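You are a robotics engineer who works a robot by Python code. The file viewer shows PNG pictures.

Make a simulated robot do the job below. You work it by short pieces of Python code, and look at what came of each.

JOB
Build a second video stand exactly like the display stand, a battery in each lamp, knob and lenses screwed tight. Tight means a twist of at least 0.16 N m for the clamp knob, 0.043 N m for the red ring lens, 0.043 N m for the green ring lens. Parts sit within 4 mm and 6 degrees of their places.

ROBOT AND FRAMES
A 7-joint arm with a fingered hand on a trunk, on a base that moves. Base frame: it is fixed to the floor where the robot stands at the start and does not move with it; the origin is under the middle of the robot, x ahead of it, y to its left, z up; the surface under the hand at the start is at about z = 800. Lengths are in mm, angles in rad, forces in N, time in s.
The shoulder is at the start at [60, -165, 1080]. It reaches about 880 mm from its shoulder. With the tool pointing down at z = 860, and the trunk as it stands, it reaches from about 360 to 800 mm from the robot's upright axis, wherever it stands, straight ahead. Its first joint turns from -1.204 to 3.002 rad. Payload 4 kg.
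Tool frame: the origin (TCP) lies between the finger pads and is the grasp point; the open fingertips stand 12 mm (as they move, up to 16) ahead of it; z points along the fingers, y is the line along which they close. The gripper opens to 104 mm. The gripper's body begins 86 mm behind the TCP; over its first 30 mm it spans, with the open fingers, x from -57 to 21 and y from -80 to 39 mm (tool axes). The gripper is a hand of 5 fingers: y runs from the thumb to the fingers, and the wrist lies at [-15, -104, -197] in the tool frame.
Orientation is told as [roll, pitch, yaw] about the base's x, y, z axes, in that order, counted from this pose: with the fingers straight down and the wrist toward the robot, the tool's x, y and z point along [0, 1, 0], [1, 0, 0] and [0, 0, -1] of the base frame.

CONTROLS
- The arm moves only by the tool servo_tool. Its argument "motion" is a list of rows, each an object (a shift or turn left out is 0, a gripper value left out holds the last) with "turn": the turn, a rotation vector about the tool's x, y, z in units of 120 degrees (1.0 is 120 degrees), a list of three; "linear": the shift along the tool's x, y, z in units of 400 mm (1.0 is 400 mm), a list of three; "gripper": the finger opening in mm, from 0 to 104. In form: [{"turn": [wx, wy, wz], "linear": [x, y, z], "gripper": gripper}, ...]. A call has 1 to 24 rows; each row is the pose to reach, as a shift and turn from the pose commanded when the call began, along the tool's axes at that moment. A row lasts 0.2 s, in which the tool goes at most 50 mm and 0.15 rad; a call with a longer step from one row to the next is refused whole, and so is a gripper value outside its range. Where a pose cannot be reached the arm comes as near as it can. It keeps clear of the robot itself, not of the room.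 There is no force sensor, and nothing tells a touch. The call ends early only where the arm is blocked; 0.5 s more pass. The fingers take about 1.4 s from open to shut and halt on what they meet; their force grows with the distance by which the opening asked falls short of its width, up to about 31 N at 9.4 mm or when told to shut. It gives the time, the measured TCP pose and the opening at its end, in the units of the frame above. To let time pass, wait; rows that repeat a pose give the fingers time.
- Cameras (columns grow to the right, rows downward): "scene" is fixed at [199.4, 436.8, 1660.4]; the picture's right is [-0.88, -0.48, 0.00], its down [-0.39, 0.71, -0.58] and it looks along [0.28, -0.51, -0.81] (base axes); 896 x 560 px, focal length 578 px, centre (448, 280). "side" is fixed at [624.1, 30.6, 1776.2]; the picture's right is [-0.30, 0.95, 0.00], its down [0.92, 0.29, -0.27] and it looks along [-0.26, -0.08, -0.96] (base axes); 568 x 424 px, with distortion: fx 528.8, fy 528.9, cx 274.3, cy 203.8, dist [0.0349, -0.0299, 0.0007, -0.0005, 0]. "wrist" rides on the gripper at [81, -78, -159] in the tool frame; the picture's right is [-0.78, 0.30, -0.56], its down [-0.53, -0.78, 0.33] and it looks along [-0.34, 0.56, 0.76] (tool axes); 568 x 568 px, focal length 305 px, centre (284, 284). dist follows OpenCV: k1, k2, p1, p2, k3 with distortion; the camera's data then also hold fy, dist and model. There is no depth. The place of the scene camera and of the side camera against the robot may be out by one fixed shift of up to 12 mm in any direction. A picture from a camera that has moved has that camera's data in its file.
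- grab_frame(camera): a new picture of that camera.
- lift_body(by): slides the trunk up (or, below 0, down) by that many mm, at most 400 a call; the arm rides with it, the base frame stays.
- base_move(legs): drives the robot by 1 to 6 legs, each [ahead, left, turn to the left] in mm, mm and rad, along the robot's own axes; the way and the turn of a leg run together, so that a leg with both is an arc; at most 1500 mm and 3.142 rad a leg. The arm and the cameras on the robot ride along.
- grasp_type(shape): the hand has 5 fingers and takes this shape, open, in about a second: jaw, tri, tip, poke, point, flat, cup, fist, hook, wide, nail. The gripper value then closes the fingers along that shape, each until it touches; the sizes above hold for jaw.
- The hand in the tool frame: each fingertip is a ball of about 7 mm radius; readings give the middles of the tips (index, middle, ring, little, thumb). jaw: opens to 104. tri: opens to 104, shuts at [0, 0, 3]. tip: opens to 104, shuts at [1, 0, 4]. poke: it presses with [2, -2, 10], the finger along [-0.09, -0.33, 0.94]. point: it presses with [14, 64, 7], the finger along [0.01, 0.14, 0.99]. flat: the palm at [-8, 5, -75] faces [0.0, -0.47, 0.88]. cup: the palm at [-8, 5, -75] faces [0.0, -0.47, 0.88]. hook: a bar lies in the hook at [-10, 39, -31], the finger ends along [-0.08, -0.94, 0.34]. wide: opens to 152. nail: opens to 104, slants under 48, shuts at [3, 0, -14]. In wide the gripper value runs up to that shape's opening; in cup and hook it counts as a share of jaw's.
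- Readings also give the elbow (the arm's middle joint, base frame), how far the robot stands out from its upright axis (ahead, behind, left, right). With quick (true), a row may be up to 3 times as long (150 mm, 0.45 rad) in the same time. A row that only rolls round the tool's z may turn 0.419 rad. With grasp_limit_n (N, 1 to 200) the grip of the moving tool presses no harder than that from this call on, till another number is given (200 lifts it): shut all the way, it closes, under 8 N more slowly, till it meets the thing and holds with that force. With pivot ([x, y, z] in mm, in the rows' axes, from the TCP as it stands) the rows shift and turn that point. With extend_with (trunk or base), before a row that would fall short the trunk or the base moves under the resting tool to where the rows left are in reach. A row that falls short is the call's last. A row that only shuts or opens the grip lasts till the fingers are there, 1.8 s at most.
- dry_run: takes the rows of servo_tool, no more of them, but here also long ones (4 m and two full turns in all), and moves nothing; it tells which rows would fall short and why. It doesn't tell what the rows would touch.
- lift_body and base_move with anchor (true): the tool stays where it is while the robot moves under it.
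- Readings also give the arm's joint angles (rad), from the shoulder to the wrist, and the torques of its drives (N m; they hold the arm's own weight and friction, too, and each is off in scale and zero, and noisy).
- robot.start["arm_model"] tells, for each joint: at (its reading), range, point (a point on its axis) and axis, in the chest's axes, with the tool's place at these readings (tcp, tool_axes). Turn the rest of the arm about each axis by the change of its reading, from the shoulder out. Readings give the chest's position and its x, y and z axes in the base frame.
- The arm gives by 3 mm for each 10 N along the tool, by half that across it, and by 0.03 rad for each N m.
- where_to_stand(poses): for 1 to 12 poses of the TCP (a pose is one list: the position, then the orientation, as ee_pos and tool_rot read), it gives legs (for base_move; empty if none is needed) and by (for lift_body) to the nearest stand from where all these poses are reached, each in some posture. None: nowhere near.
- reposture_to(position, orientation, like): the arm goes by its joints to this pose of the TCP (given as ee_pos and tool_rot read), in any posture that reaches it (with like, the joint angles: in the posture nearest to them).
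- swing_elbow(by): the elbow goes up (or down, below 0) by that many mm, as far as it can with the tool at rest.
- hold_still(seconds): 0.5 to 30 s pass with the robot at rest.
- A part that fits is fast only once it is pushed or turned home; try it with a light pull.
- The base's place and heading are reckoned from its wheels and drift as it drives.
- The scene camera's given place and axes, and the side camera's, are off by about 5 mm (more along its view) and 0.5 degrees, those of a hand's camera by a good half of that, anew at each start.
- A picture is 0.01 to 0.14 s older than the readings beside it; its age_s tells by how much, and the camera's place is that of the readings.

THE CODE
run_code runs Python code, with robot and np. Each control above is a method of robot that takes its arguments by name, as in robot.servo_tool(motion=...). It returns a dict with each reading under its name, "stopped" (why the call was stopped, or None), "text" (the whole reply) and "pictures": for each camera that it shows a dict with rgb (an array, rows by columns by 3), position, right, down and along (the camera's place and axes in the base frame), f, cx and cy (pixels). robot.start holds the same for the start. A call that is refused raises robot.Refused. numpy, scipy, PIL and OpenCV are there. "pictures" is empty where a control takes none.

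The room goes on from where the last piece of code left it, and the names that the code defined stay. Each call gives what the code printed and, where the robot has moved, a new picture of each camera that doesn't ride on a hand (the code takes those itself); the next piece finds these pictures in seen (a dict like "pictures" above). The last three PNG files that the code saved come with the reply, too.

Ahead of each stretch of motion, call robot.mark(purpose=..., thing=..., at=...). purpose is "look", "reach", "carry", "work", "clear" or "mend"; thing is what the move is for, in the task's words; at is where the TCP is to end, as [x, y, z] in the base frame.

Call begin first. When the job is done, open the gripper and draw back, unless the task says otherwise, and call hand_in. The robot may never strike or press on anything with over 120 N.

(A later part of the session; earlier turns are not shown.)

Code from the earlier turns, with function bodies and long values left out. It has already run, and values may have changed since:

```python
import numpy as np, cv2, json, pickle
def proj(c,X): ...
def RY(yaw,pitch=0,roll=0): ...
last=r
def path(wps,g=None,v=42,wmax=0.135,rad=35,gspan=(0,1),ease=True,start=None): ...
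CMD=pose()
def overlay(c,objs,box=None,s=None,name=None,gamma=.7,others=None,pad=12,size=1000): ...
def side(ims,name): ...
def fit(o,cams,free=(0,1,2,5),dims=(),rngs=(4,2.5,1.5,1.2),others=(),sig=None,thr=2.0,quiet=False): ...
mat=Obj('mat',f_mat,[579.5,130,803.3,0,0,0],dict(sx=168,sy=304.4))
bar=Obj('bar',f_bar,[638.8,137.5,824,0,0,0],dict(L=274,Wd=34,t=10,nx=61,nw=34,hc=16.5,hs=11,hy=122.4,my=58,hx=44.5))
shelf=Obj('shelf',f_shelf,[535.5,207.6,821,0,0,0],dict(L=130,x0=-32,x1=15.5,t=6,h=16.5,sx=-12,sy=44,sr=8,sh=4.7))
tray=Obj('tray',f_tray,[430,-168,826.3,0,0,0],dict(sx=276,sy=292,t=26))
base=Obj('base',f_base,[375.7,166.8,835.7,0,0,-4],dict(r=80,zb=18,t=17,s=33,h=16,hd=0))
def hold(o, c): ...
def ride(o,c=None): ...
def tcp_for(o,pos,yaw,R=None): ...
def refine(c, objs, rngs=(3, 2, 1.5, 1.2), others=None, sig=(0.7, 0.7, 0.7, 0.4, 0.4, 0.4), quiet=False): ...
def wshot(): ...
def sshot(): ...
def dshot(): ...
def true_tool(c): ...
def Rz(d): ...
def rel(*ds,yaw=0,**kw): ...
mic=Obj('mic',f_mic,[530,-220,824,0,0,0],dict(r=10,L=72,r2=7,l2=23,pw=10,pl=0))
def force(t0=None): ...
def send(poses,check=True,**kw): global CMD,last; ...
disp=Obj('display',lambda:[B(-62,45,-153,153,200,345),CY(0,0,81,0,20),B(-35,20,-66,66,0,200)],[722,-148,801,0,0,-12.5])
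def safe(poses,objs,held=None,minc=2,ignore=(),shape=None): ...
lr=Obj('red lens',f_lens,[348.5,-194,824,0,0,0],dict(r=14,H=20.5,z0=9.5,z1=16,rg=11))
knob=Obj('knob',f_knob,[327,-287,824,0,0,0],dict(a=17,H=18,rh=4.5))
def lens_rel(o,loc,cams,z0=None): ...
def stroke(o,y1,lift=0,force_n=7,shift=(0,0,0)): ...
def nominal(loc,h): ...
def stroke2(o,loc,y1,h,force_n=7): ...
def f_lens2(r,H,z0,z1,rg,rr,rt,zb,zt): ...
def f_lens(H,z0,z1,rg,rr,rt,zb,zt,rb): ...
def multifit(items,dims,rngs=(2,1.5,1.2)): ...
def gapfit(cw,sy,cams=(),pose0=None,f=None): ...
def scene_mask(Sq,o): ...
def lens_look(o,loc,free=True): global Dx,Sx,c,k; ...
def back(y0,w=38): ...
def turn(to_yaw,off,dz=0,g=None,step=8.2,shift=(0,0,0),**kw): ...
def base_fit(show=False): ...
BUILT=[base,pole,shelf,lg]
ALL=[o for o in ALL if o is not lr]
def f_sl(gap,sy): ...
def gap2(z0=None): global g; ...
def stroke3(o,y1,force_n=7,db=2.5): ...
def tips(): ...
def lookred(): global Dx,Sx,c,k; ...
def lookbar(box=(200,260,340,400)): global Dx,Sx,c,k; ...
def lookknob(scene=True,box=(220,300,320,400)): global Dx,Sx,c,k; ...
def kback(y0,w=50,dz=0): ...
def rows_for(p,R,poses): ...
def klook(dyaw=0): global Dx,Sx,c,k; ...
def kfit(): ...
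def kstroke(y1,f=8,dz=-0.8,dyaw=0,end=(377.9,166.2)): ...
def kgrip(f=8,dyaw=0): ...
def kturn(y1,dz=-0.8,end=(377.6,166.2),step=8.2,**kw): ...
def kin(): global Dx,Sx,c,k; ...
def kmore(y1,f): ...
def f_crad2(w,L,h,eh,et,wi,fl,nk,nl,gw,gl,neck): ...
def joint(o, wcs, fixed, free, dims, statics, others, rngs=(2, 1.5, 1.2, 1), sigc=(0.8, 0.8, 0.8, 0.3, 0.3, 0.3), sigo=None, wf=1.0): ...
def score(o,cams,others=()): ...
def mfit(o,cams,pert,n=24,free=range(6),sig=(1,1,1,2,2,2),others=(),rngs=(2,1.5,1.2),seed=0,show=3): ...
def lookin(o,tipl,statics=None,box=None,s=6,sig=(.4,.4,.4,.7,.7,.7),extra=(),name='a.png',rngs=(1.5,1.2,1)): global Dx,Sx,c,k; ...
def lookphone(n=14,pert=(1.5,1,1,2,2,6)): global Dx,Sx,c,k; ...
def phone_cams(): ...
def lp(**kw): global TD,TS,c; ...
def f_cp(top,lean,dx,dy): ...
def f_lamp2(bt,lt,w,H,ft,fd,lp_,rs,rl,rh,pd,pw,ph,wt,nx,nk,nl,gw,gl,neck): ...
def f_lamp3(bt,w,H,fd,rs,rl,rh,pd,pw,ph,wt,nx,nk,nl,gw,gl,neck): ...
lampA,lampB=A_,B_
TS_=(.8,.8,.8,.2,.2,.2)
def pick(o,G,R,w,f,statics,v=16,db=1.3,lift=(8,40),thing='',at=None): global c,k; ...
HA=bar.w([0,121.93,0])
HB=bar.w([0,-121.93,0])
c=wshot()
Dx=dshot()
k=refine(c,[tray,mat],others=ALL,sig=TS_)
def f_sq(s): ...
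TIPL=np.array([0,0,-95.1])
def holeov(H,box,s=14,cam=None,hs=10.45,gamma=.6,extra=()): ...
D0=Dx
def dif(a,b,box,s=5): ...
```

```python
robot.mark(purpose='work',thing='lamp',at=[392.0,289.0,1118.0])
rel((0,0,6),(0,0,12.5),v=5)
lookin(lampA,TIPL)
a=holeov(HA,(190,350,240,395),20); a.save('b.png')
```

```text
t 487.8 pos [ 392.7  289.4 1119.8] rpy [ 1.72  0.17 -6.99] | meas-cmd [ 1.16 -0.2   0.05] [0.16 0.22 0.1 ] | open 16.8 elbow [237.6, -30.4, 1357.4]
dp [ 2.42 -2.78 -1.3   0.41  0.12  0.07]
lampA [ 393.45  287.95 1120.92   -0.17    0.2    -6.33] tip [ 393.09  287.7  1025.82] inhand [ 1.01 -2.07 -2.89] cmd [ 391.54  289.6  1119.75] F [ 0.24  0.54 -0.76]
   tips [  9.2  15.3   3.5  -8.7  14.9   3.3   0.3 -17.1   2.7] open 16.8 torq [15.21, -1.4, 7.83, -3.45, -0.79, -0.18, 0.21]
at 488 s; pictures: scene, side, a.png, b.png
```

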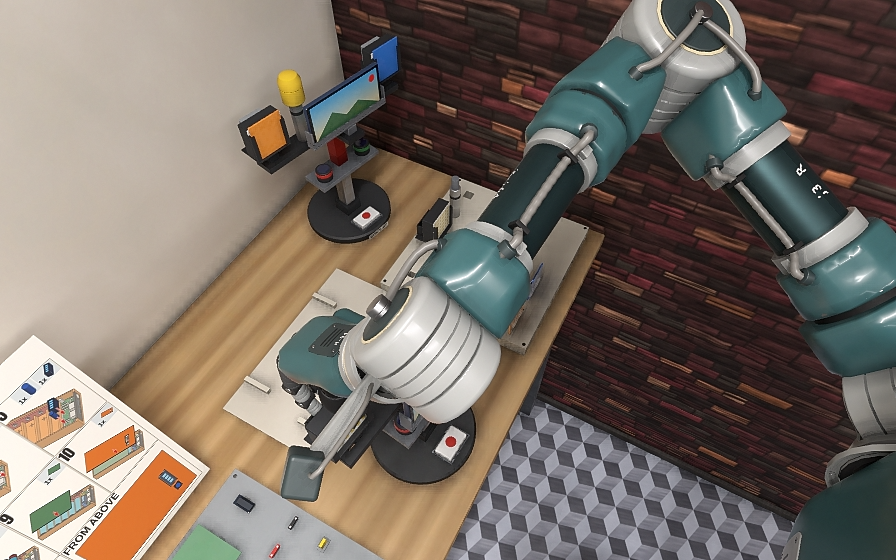

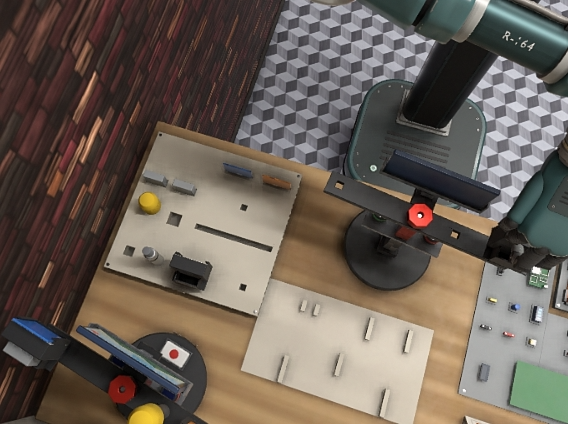

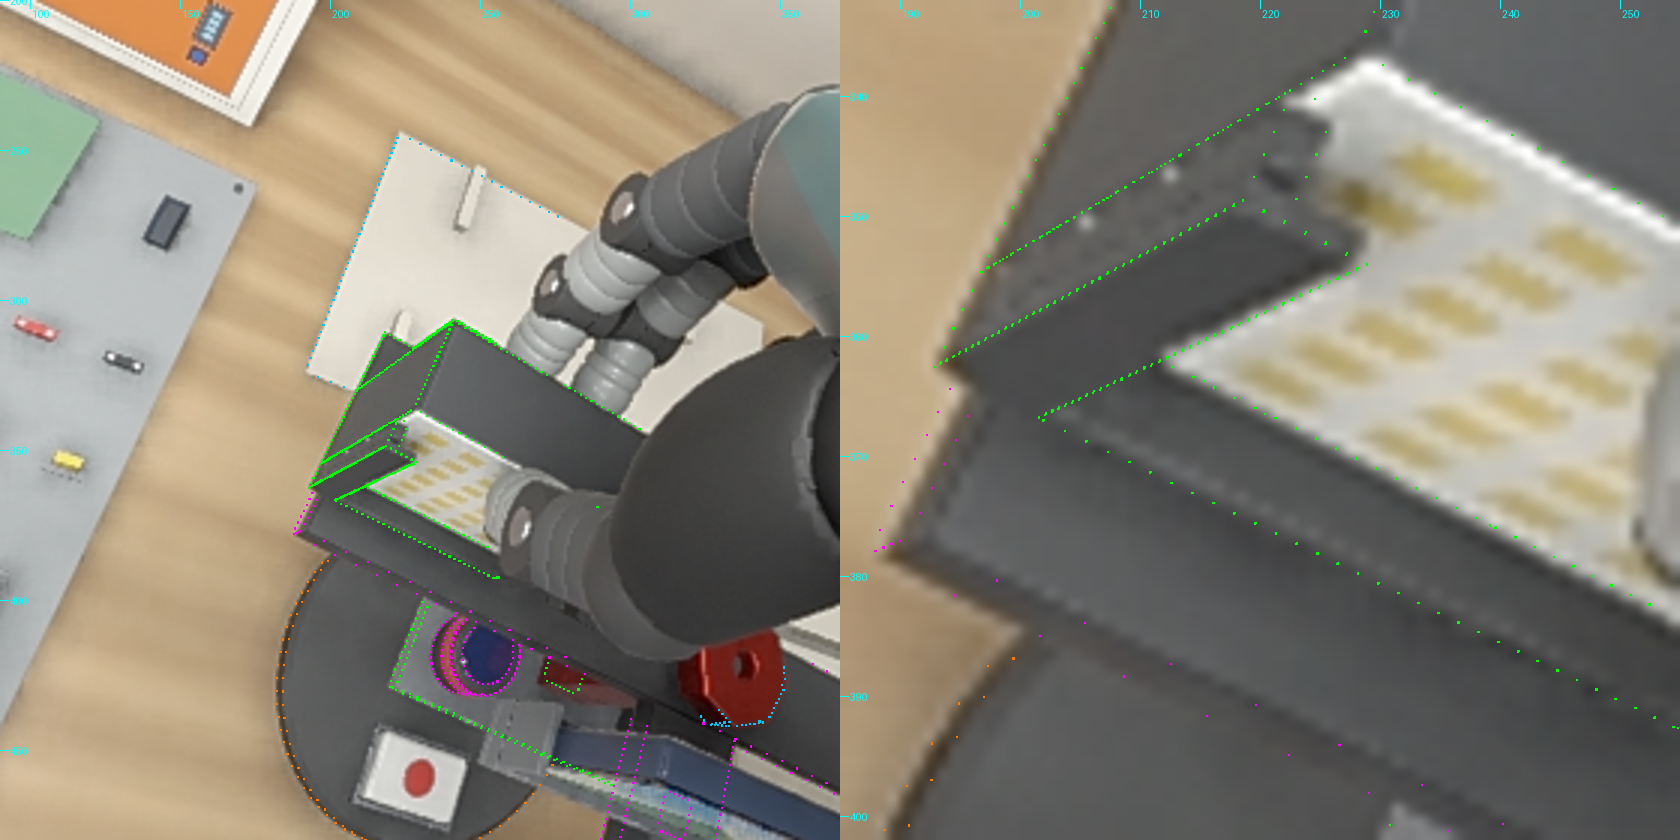

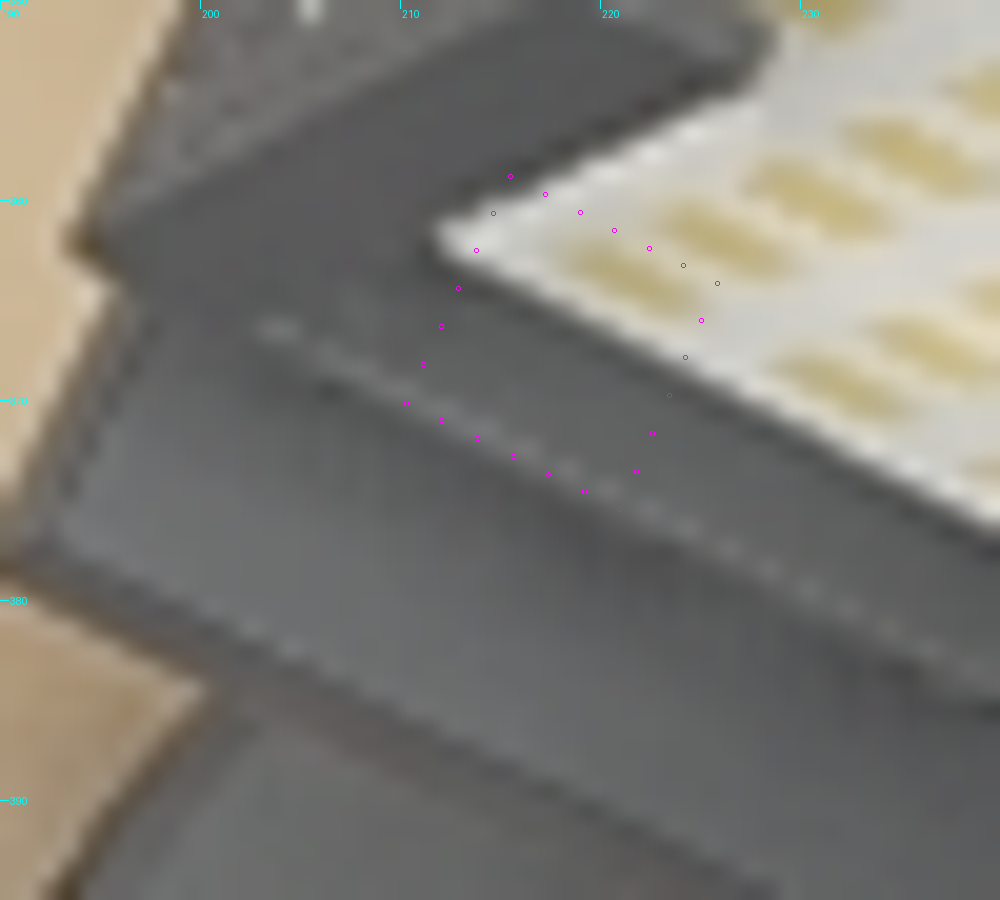

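```python
import io,contextlib
def meas(o,tipl,tag=''):
    b=io.StringIO()
    with contextlib.redirect_stdout(b): lookin(o,tipl)
    tt=true_tool(c)
    print(tag,'cmd z %.1f'%CMD[0][2],'tcp',tt[0],o.name,o.pose,'F',force(),'knob',dif(D0,Dx,(400,196,440,236))[:2],'open',last['opening'])
robot.mark(purpose='work',thing='lamp',at=[393.0,288.0,1098.5])
rel((-.3,0,-4),(-.3,0,-16.2),v=4); meas(lampA,TIPL)
```

```text
t 489.2 pos [ 392.8  289.  1103.3] rpy [ 1.72  0.17 -6.99] | meas-cmd [ 1.56 -0.6  -0.25] [0.16 0.22 0.1 ] | open 16.8 elbow [239.2, -31.6, 1346.9]
 cmd z 1103.5 tcp [ 394.7   286.92 1102.2 ] lampA [ 392.58  288.19 1105.52   -0.43   -0.1    -6.53] F [ 1.31  0.61 -0.02] knob (0.04, -0.0) open 16.8
at 489 s; pictures: scene, side, a.png
```

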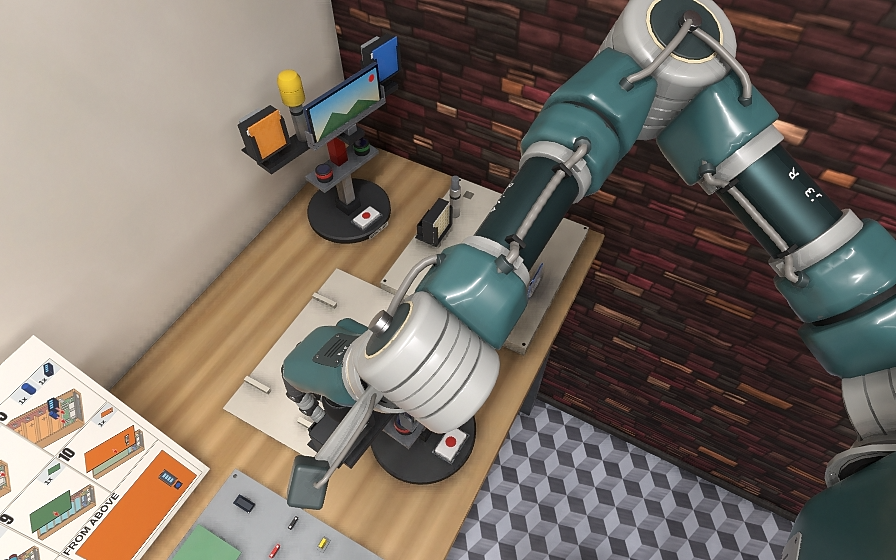

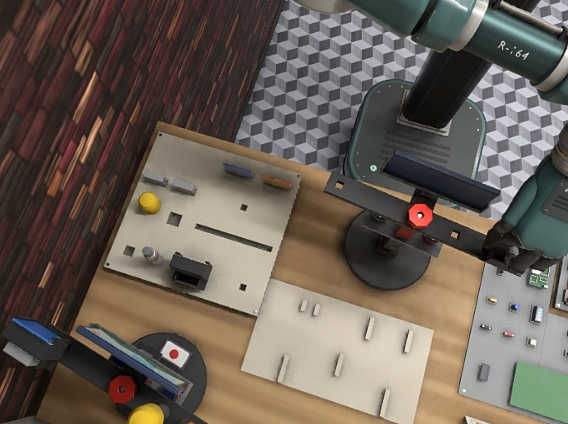

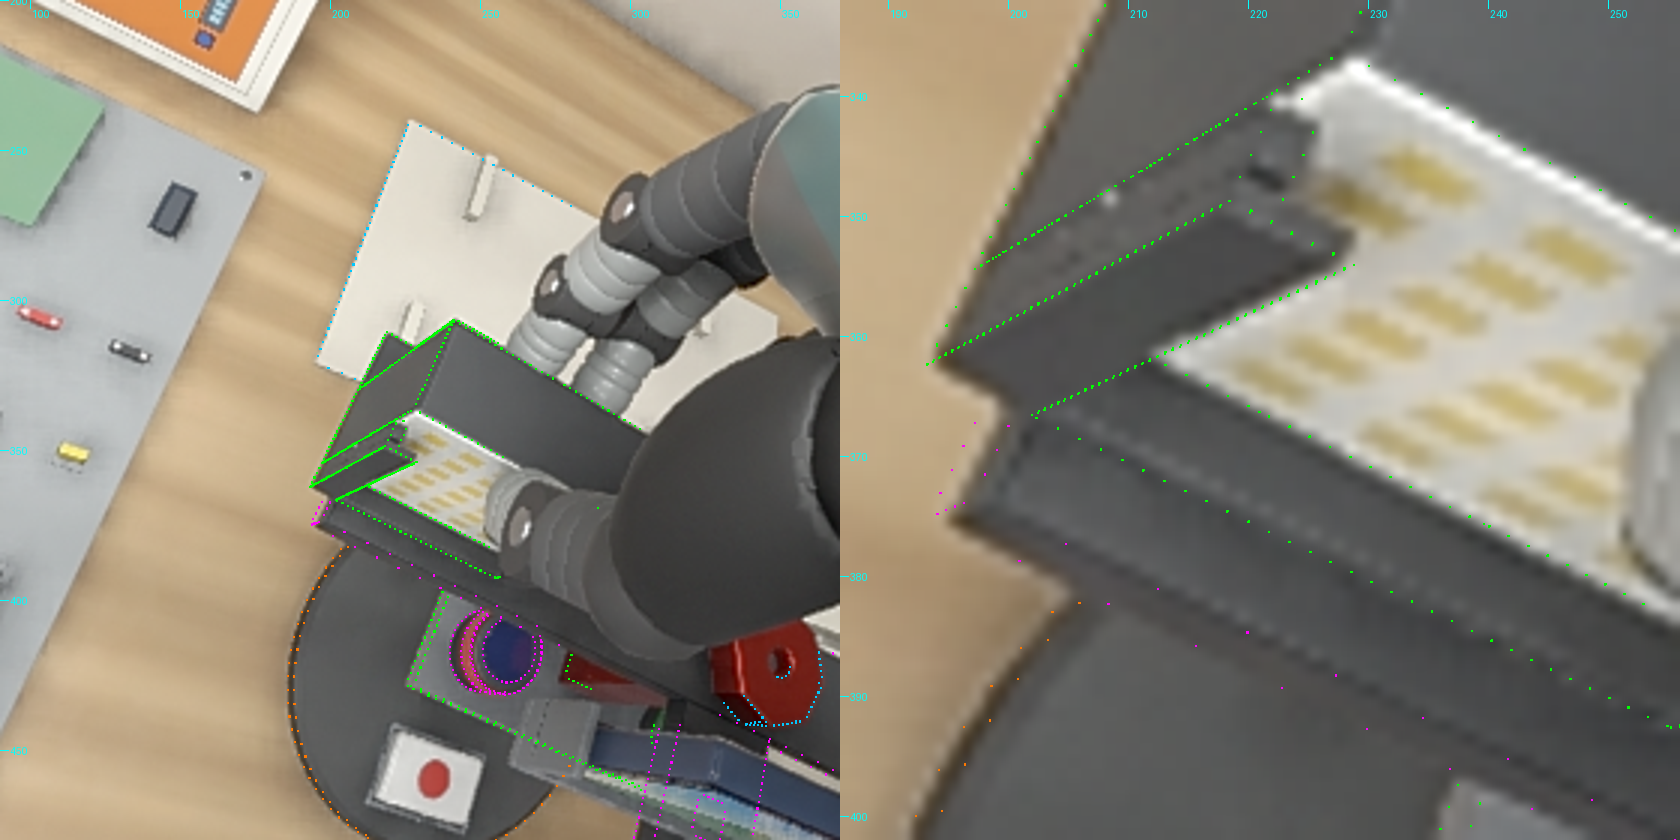

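```python
send([(CMD[0]+[0,0,-1.5],CMD[1],0),(CMD[0]+[0,0,-3.3],CMD[1],0)],grasp_limit_n=17); meas(lampA,TIPL)
rel((.4,-.2,-7),v=3.5); meas(lampA,TIPL)
if abs(dif(D0,Dx,(400,196,440,236))[0])<.4:
    rel((.2,-.2,-4),v=3); meas(lampA,TIPL)
```

```text
cmd z 1100.2 tcp [ 394.56  287.27 1100.77] lampA [ 392.69  288.19 1103.93   -0.46   -0.28   -7.92] F [-0.1   1.01  2.45] knob (0.06, -0.19) open 17.3
 t 490.8 pos [ 394.  290. 1101.] rpy [ 1.89 -0.29 -6.99] | meas-cmd [2.36 0.6  7.75] [ 0.27 -0.25  0.11] | open 17.6 elbow [242.2, -28.3, 1348.1]
 cmd z 1093.2 tcp [ 394.61  287.42 1098.82] lampA [ 392.67  288.7  1103.24    0.57   -0.53   -6.79] F [-0.96  1.95 13.59] knob (-0.04, 0.04) open 17.6
 t 491.4 pos [ 394.3  290.1 1100.5] rpy [ 2.01 -0.34 -6.99] | meas-cmd [ 2.46  0.9  11.25] [ 0.38 -0.32  0.11] | open 17.8 elbow [242.2, -28.1, 1349.2]
 cmd z 1089.2 tcp [ 394.63  287.88 1098.89] lampA [ 392.66  288.91 1103.25   -0.21   -0.58   -7.44] F [-2.52  2.91 19.68] knob (0.06, 0.21) open 17.8
at 491 s; pictures: scene, side, a.png
```

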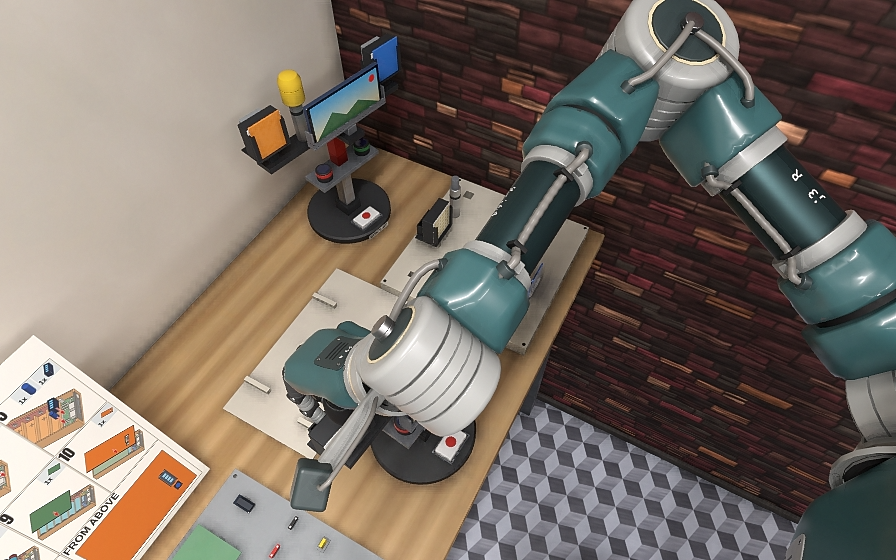

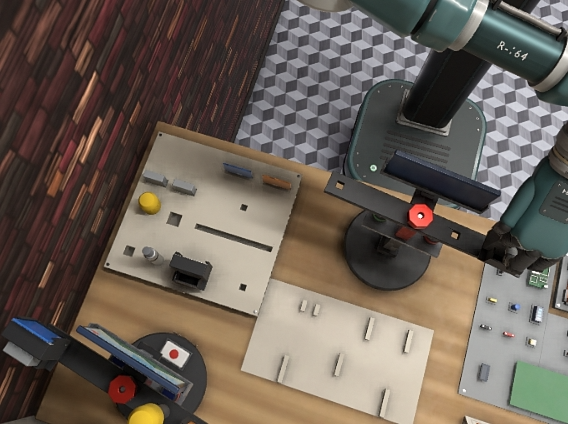

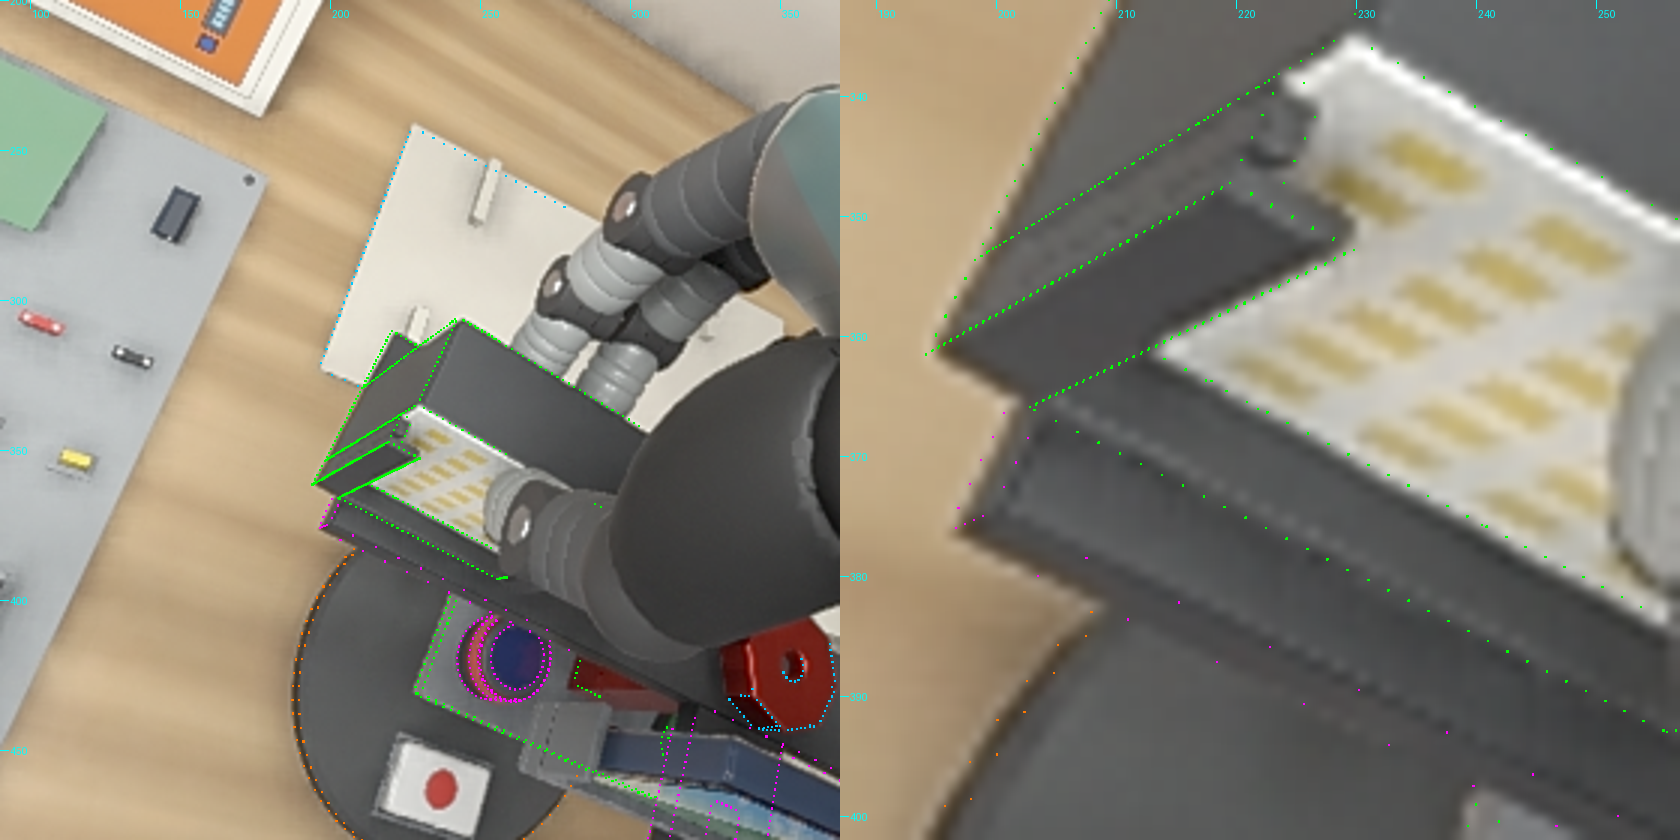

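```python
fit(lampA,[k],free=range(6),rngs=(2.5,2,1.5,1.2,1),sig=[1,1,1,1.5,1.5,1.5],others=BUILT); hold(lampA,c)
fit(lampA,[k],free=range(6),rngs=(1.5,1.2,1),sig=[1,1,1,1.5,1.5,1.5],others=BUILT); hold(lampA,c)
send([(CMD[0]+[-.2,.1,5],CMD[1],0),(CMD[0]+[-.3,.2,10],CMD[1],0),(CMD[0]+[-.3,.2,13],CMD[1],0),(CMD[0]+[-.3,.2,14.3],CMD[1],0)],grasp_limit_n=12); meas(lampA,TIPL)
fit(lampA,[k],free=range(6),rngs=(2,1.5,1.2,1),sig=[1,1,1,1.5,1.5,1.5],others=BUILT)
```

```text
lampA [ 392.44  288.64 1103.27   -0.35   -0.64   -8.23] {'bt': 20.24, 'w': 59.39, 'H': 58.67, 'fd': 6.17, 'rs': 2.39, 'rl': 6.93, 'rh': 50.62, 'pd': 17.61, 'pw': 42.07, 'ph': 25.83, 'wt': 1.94, 'nx': 0.0, 'nk': 16.69, 'nl': 19.72, 'gw': 9.8, 'gl': 16.7, 'neck': 1.0} sd [0.23 0.21 0.49 0.15 0.13 0.12] [('wr', 631, 0.2)]
in hand lampA [ 0.68 -2.24 -4.37] [-2.84 -0.41 -1.27]
lampA [ 392.43  288.63 1103.27   -0.34   -0.65   -8.23] {'bt': 20.24, 'w': 59.39, 'H': 58.67, 'fd': 6.17, 'rs': 2.39, 'rl': 6.93, 'rh': 50.62, 'pd': 17.61, 'pw': 42.07, 'ph': 25.83, 'wt': 1.94, 'nx': 0.0, 'nk': 16.69, 'nl': 19.72, 'gw': 9.8, 'gl': 16.7, 'neck': 1.0} sd [0.23 0.21 0.48 0.15 0.13 0.12] [('wr', 631, 0.2)]
in hand lampA [ 0.68 -2.25 -4.37] [-2.83 -0.41 -1.28]
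 cmd z 1103.5 tcp [ 394.61  286.21 1100.21] lampA [ 393.7   285.8  1100.94    0.03    0.15   -8.94] F [ 1.23  3.06 -2.64] knob (-0.57, 0.05) open 17.6
lampA [ 392.97  286.82 1102.51    0.29   -0.22   -8.13] {'bt': 20.24, 'w': 59.39, 'H': 58.67, 'fd': 6.17, 'rs': 2.39, 'rl': 6.93, 'rh': 50.62, 'pd': 17.61, 'pw': 42.07, 'ph': 25.83, 'wt': 1.94, 'nx': 0.0, 'nk': 16.69, 'nl': 19.72, 'gw': 9.8, 'gl': 16.7, 'neck': 1.0} sd [0.34 0.28 0.66 0.17 0.21 0.12] [('wr', 661, 0.23)]
at 493 s; pictures: scene, side, a.png
```

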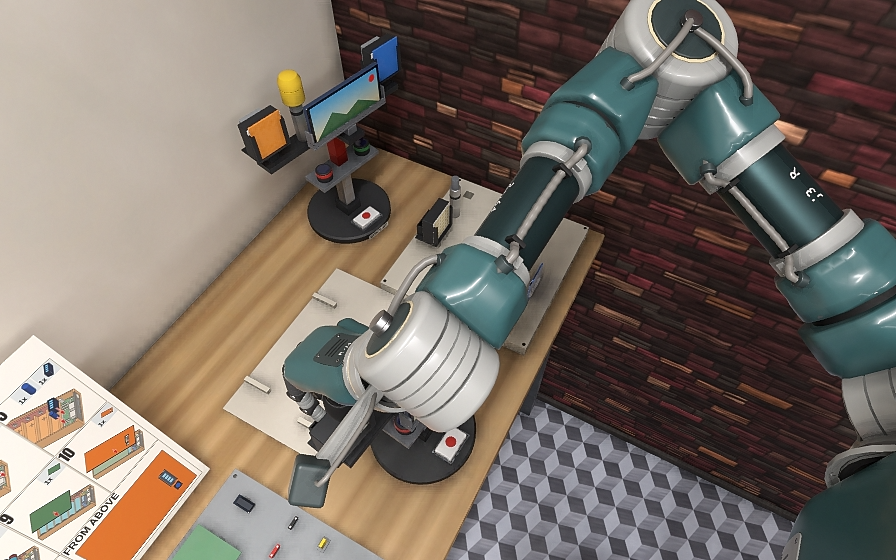

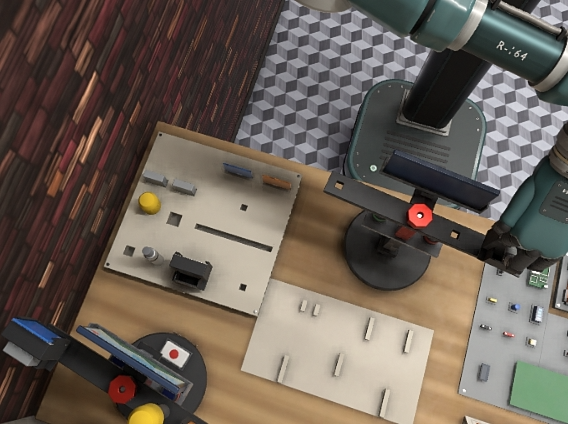

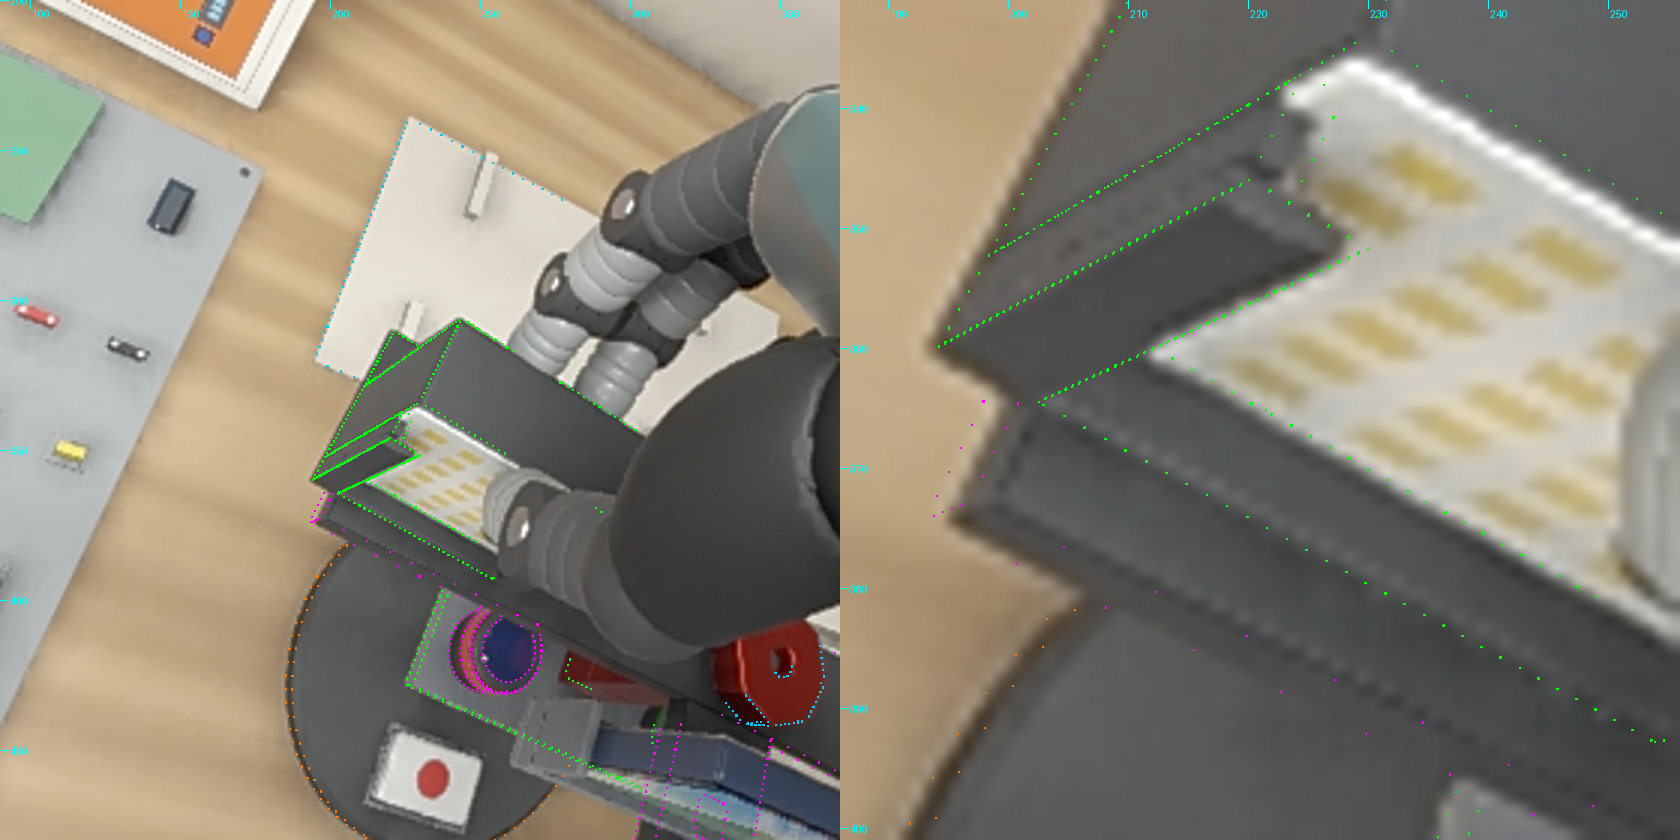

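```python
robot.mark(purpose='clear',thing='lamp',at=[394.0,288.0,1135.0])
send([(CMD[0]+[0,0,-2],CMD[1],17),(CMD[0]+[0,0,-2],CMD[1],46)])
lampA.pose=np.array([392.7,288.3,1103.2,0,0,-7.5])
if lampA not in BUILT: BUILT.append(lampA)
c=wshot(); k=refine(c,[bar,knob,base,shelf,lr,mat],others=BUILT+[mat],quiet=True); fit(lampA,[k],free=range(6),rngs=(2,1.5,1.2,1),sig=[1,1,1,1.5,1.5,1.5],others=BUILT)
print(last['opening'])
Rg=RY(0); 
ps=path([(CMD[0]+[0,0,40],CMD[1]),(np.array([450,200,1165.]),RY(-5)),(np.array([515,-90,1100.]),Rg),(np.array([529,-149,980.]),Rg),(np.array([529,-149,935.]),Rg)],v=40,rad=30)
safe(ps,ALL+BUILT+[disp],ignore=('lampA',))
robot.mark(purpose='reach',thing='lamp',at=[531.0,-150.0,898.5])
send(ps)
c=wshot(); Sx=sshot(); Sx['cam']='scene'; Dx=dshot(); Dx['cam']='side'
k=refine(c,[tray,mat,lampB],others=ALL,sig=TS_); fit(lampB,[k],free=range(6),rngs=(2,1.5,1.2,1),sig=[.7,.7,.3,.5,.5,1],others=ALL); print(true_tool(c)[0],CMD[0])
side([overlay(k,[lampB,tray,mic],(150,200,400,450),4)],'a.png')
```

```text
lampA [ 392.2   287.12 1102.59   -0.11   -0.64   -8.25] {'bt': 20.24, 'w': 59.39, 'H': 58.67, 'fd': 6.17, 'rs': 2.39, 'rl': 6.93, 'rh': 50.62, 'pd': 17.61, 'pw': 42.07, 'ph': 25.83, 'wt': 1.94, 'nx': 0.0, 'nk': 16.69, 'nl': 19.72, 'gw': 9.8, 'gl': 16.7, 'neck': 1.0} sd [0.18 0.17 0.44 0.14 0.09 0.11] [('wr', 640, 0.18)]
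45.4
17 rows; clearance {'lampA': (12.3, 'tip', 0)}
dp [ 0.85 -0.12 -2.67  0.01  0.52  0.12] [('tray', 38), ('mat', 43), ('lampB', 720)]
lampB [ 529.84 -149.21  903.32   -0.62   -0.21    0.06] {'bt': 20.24, 'w': 59.39, 'H': 58.67, 'fd': 6.17, 'rs': 2.39, 'rl': 6.93, 'rh': 50.62, 'pd': 17.61, 'pw': 42.07, 'ph': 25.83, 'wt': 1.94, 'nx': 0.0, 'nk': 16.69, 'nl': 19.72, 'gw': 9.8, 'gl': 16.7, 'neck': 0.0} sd [0.17 0.14 0.4  0.12 0.09 0.09] [('wr', 741, 0.12)]
[ 532.43 -147.29  929.36] [ 529. -149.  935.]
at 498 s; pictures: scene, side, a.png
```

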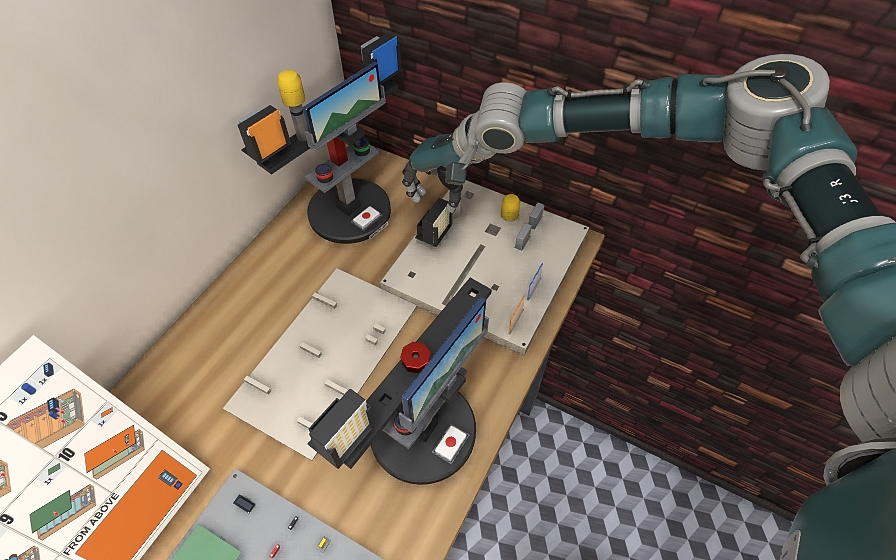

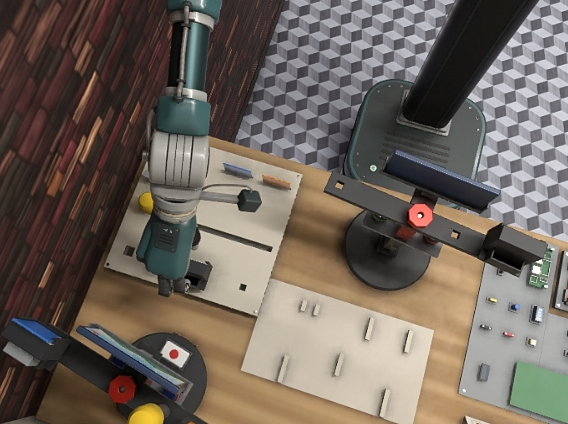

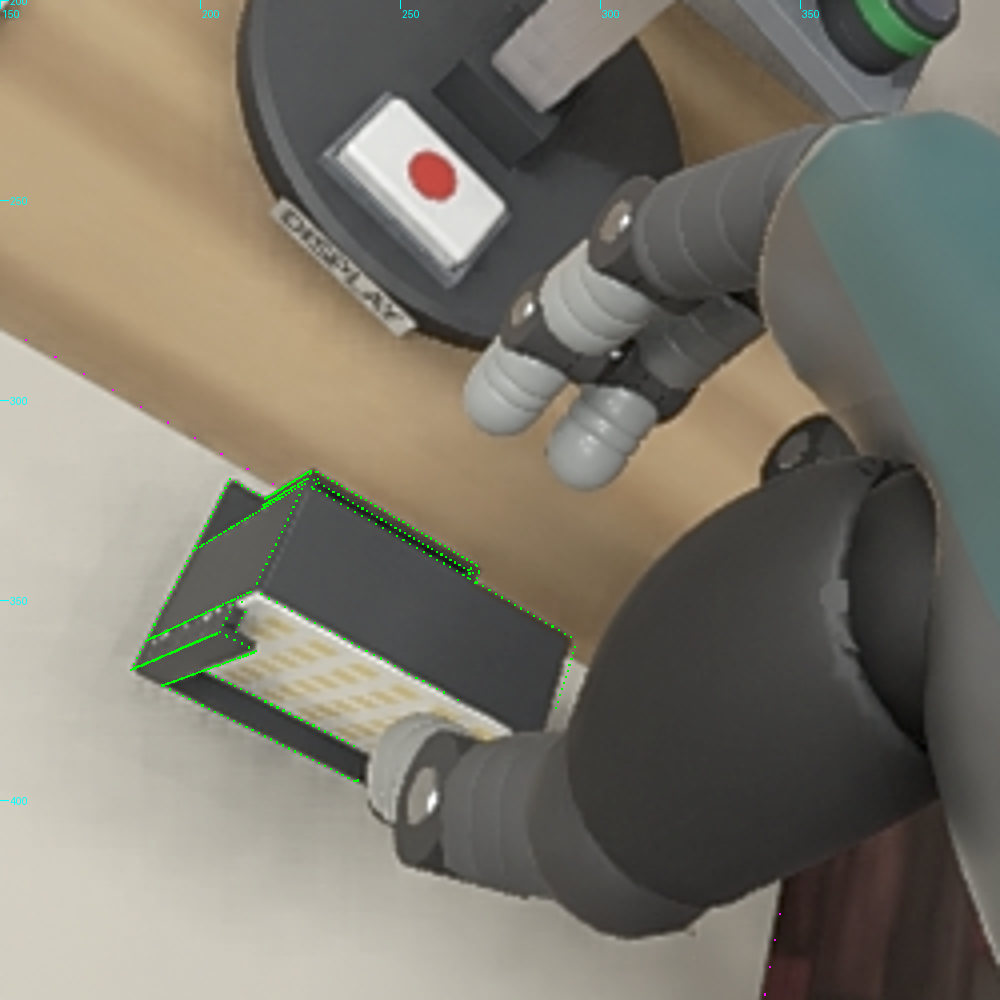

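```python
lampB.pose=np.array([530.2,-149.7,902.6,0,0,0.]); lampB.dims['neck']=1.0
ALL.remove(lampB)
pick(lampB,np.array([532.0,-149.9,898.0]),RY(0),30,12,[tray,mat],v=14,thing='lamp',at=[366,46,1098.5])
c=wshot(); k=refine(c,[tray,mat],others=ALL+[lampB],sig=TS_); ride(lampB,c); fit(lampB,[k],free=range(6),rngs=(2,1.5,1.2,1),sig=[.7,.7,.7,1,1,1],others=ALL); hold(lampB,c)
side([overlay(k,[lampB,tray,mic],(150,200,400,450),4)],'a.png')
```

```text
t 499.5 pos [ 528.9 -153.3  900.4] rpy [ 0.17 -0.63 -0.23] | meas-cmd [ 0.33 -1.69 -3.24] [ 0.21  0.05 -0.29] | open 45.4 elbow [125.2, -199.1, 1215.8]
dp [ 2.4   0.37 -2.14  0.69  0.87  0.12] [('lampB', 697), ('tray', 27), ('mat', 41)]
at [ 531.7  -152.84  898.45] left [ 0.3   2.94 -0.45]
   tips [  8.3  15.5   3.8  -9.2  15.8   4.3   0.  -16.1   3.4] open 17.5 torq [14.9, -0.34, 8.23, -1.51, -0.13, 0.63, 0.18]
lampB [ 529.09 -148.75  904.23   -0.51   -0.82    0.08] {'bt': 20.24, 'w': 59.39, 'H': 58.67, 'fd': 6.17, 'rs': 2.39, 'rl': 6.93, 'rh': 50.62, 'pd': 17.61, 'pw': 42.07, 'ph': 25.83, 'wt': 1.94, 'nx': 0.0, 'nk': 16.69, 'nl': 19.72, 'gw': 9.8, 'gl': 16.7, 'neck': 1.0} sd [0.24 0.18 0.46 0.12 0.11 0.08] [('wr', 708, 0.1)]
in hand lampB [-0.72 -1.92 -4.87] [-0.35 -0.18  0.02]
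 t 503.3 pos [ 530.  -148.5  942.8] rpy [ 0.06 -0.63 -0.23] | meas-cmd [ 1.13  0.17 -0.39] [ 0.1   0.05 -0.29] | open 17.5 elbow [115.3, -204.1, 1224.1]
   tips [  8.3  15.5   3.8  -9.2  15.8   4.3   0.  -16.1   3.4] open 17.5 torq [14.67, -0.93, 8.64, -1.47, -0.08, 0.64, 0.13]
dp [ 1.24  1.94 -2.46 -0.36  0.    0.3 ] [('tray', 42), ('mat', 43)]
lampB [ 529.11 -147.46  945.3    -0.48   -0.58    0.05] {'bt': 20.24, 'w': 59.39, 'H': 58.67, 'fd': 6.17, 'rs': 2.39, 'rl': 6.93, 'rh': 50.62, 'pd': 17.61, 'pw': 42.07, 'ph': 25.83, 'wt': 1.94, 'nx': 0.0, 'nk': 16.69, 'nl': 19.72, 'gw': 9.8, 'gl': 16.7, 'neck': 1.0} sd [0.21 0.16 0.4  0.13 0.11 0.09] [('wr', 691, 0.14)]
in hand lampB [-0.76 -1.86 -4.78] [-0.22  0.08 -0.03]
at 503 s; pictures: scene, side, a.png
```

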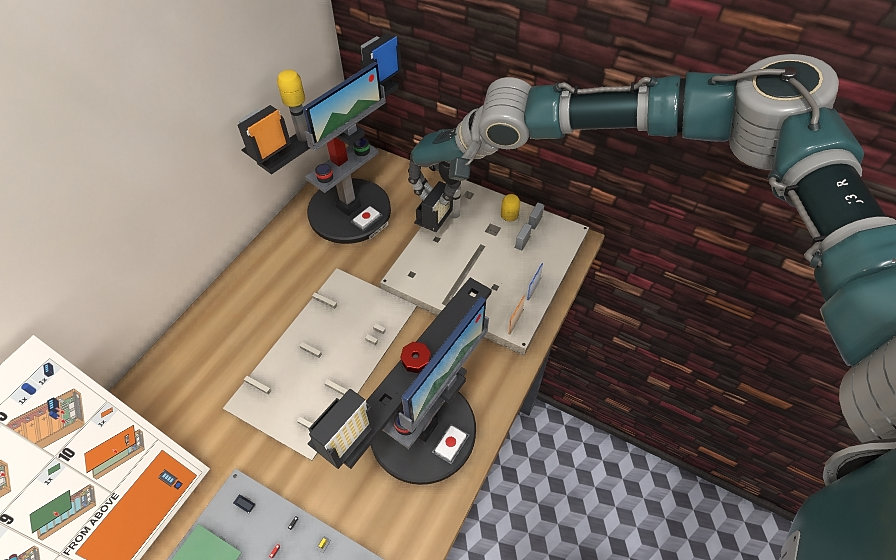

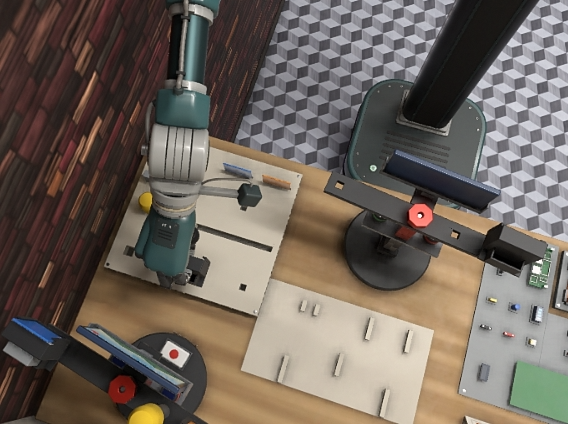

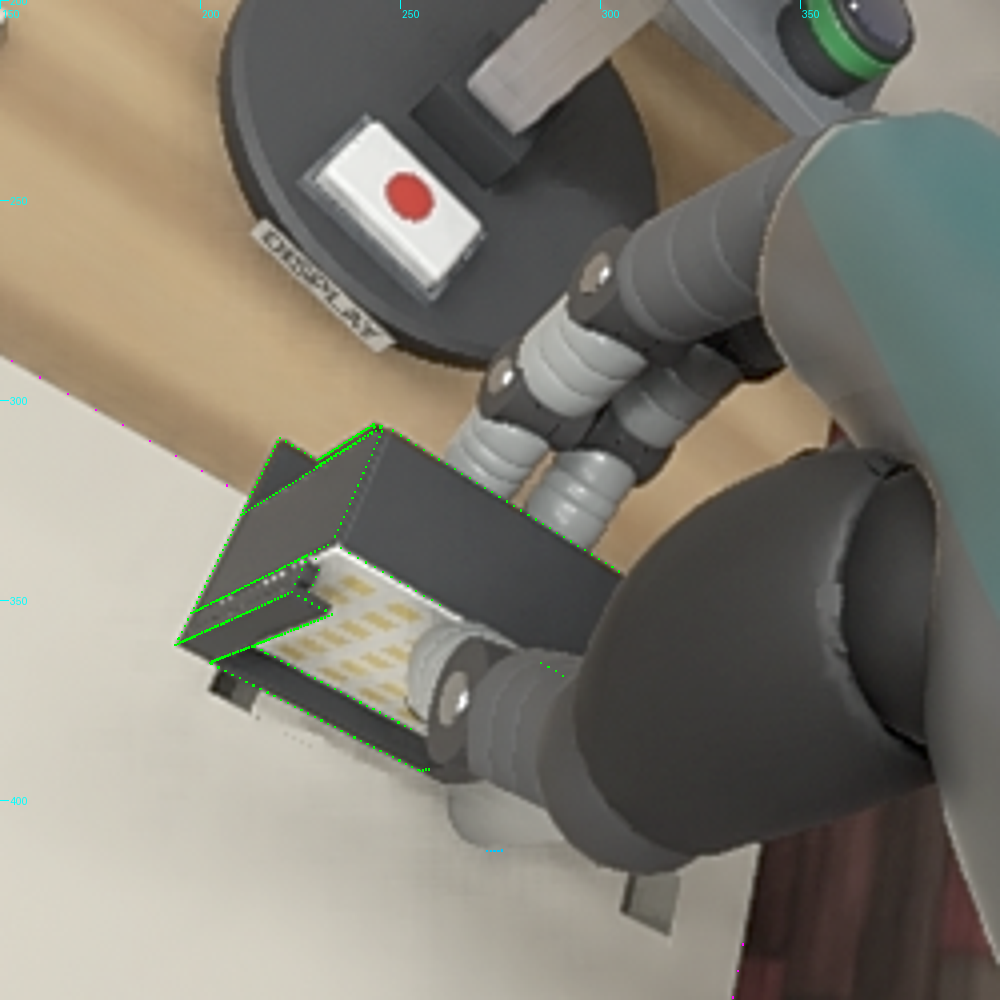

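```python
P,R=tcp_for(lampB,[HB[0],HB[1],1024.3+95.1+9],-6.8)
tp,tR=true_tool(c); eR=tR@c['cmd'][1].T
e=np.array([2.5,-1,-1.5]); Pc=P-e; Rc=eR.T@R
ps=path([(np.array([515,-135,1060.]),Rz(-2)@CMD[1]),(np.array([420,-15,1150.]),Rz(1)@Rc),(Pc+[6,-8,24],Rc),(Pc,Rc)],v=34)
safe(ps,ALL+BUILT+[disp],held=lampB)
send(ps)
lookin(lampB,TIPL); TQ0=np.array(last['joint torques']); D0=Dx
u=np.round(np.array(proj(k,HB))).ravel().astype(int)
holeov(HB,(u[0]-28,u[1]-22,u[0]+22,u[1]+26),20).save('b.png')
```

```text
13 rows; clearance {'bar': (10.5, 'held', 12), 'cradle': (22.5, 'held', 12)}
dp [ 2.68 -0.71  1.98 -0.    0.48  0.19]
lampB [ 363.05   45.88 1131.44    0.54    0.32   -5.48] tip [ 362.61   46.82 1036.34] inhand [-1.09 -1.88 -4.85] cmd [ 363.29   48.09 1125.13] F [-8.   -9.09 10.05]
   tips [  8.3  15.5   3.8  -9.2  15.8   4.3   0.  -16.1   3.4] open 16.6 torq [9.81, -5.19, 7.71, -2.53, -0.73, 0.25, 0.18]
at 506 s; pictures: scene, side, a.png, b.png
```

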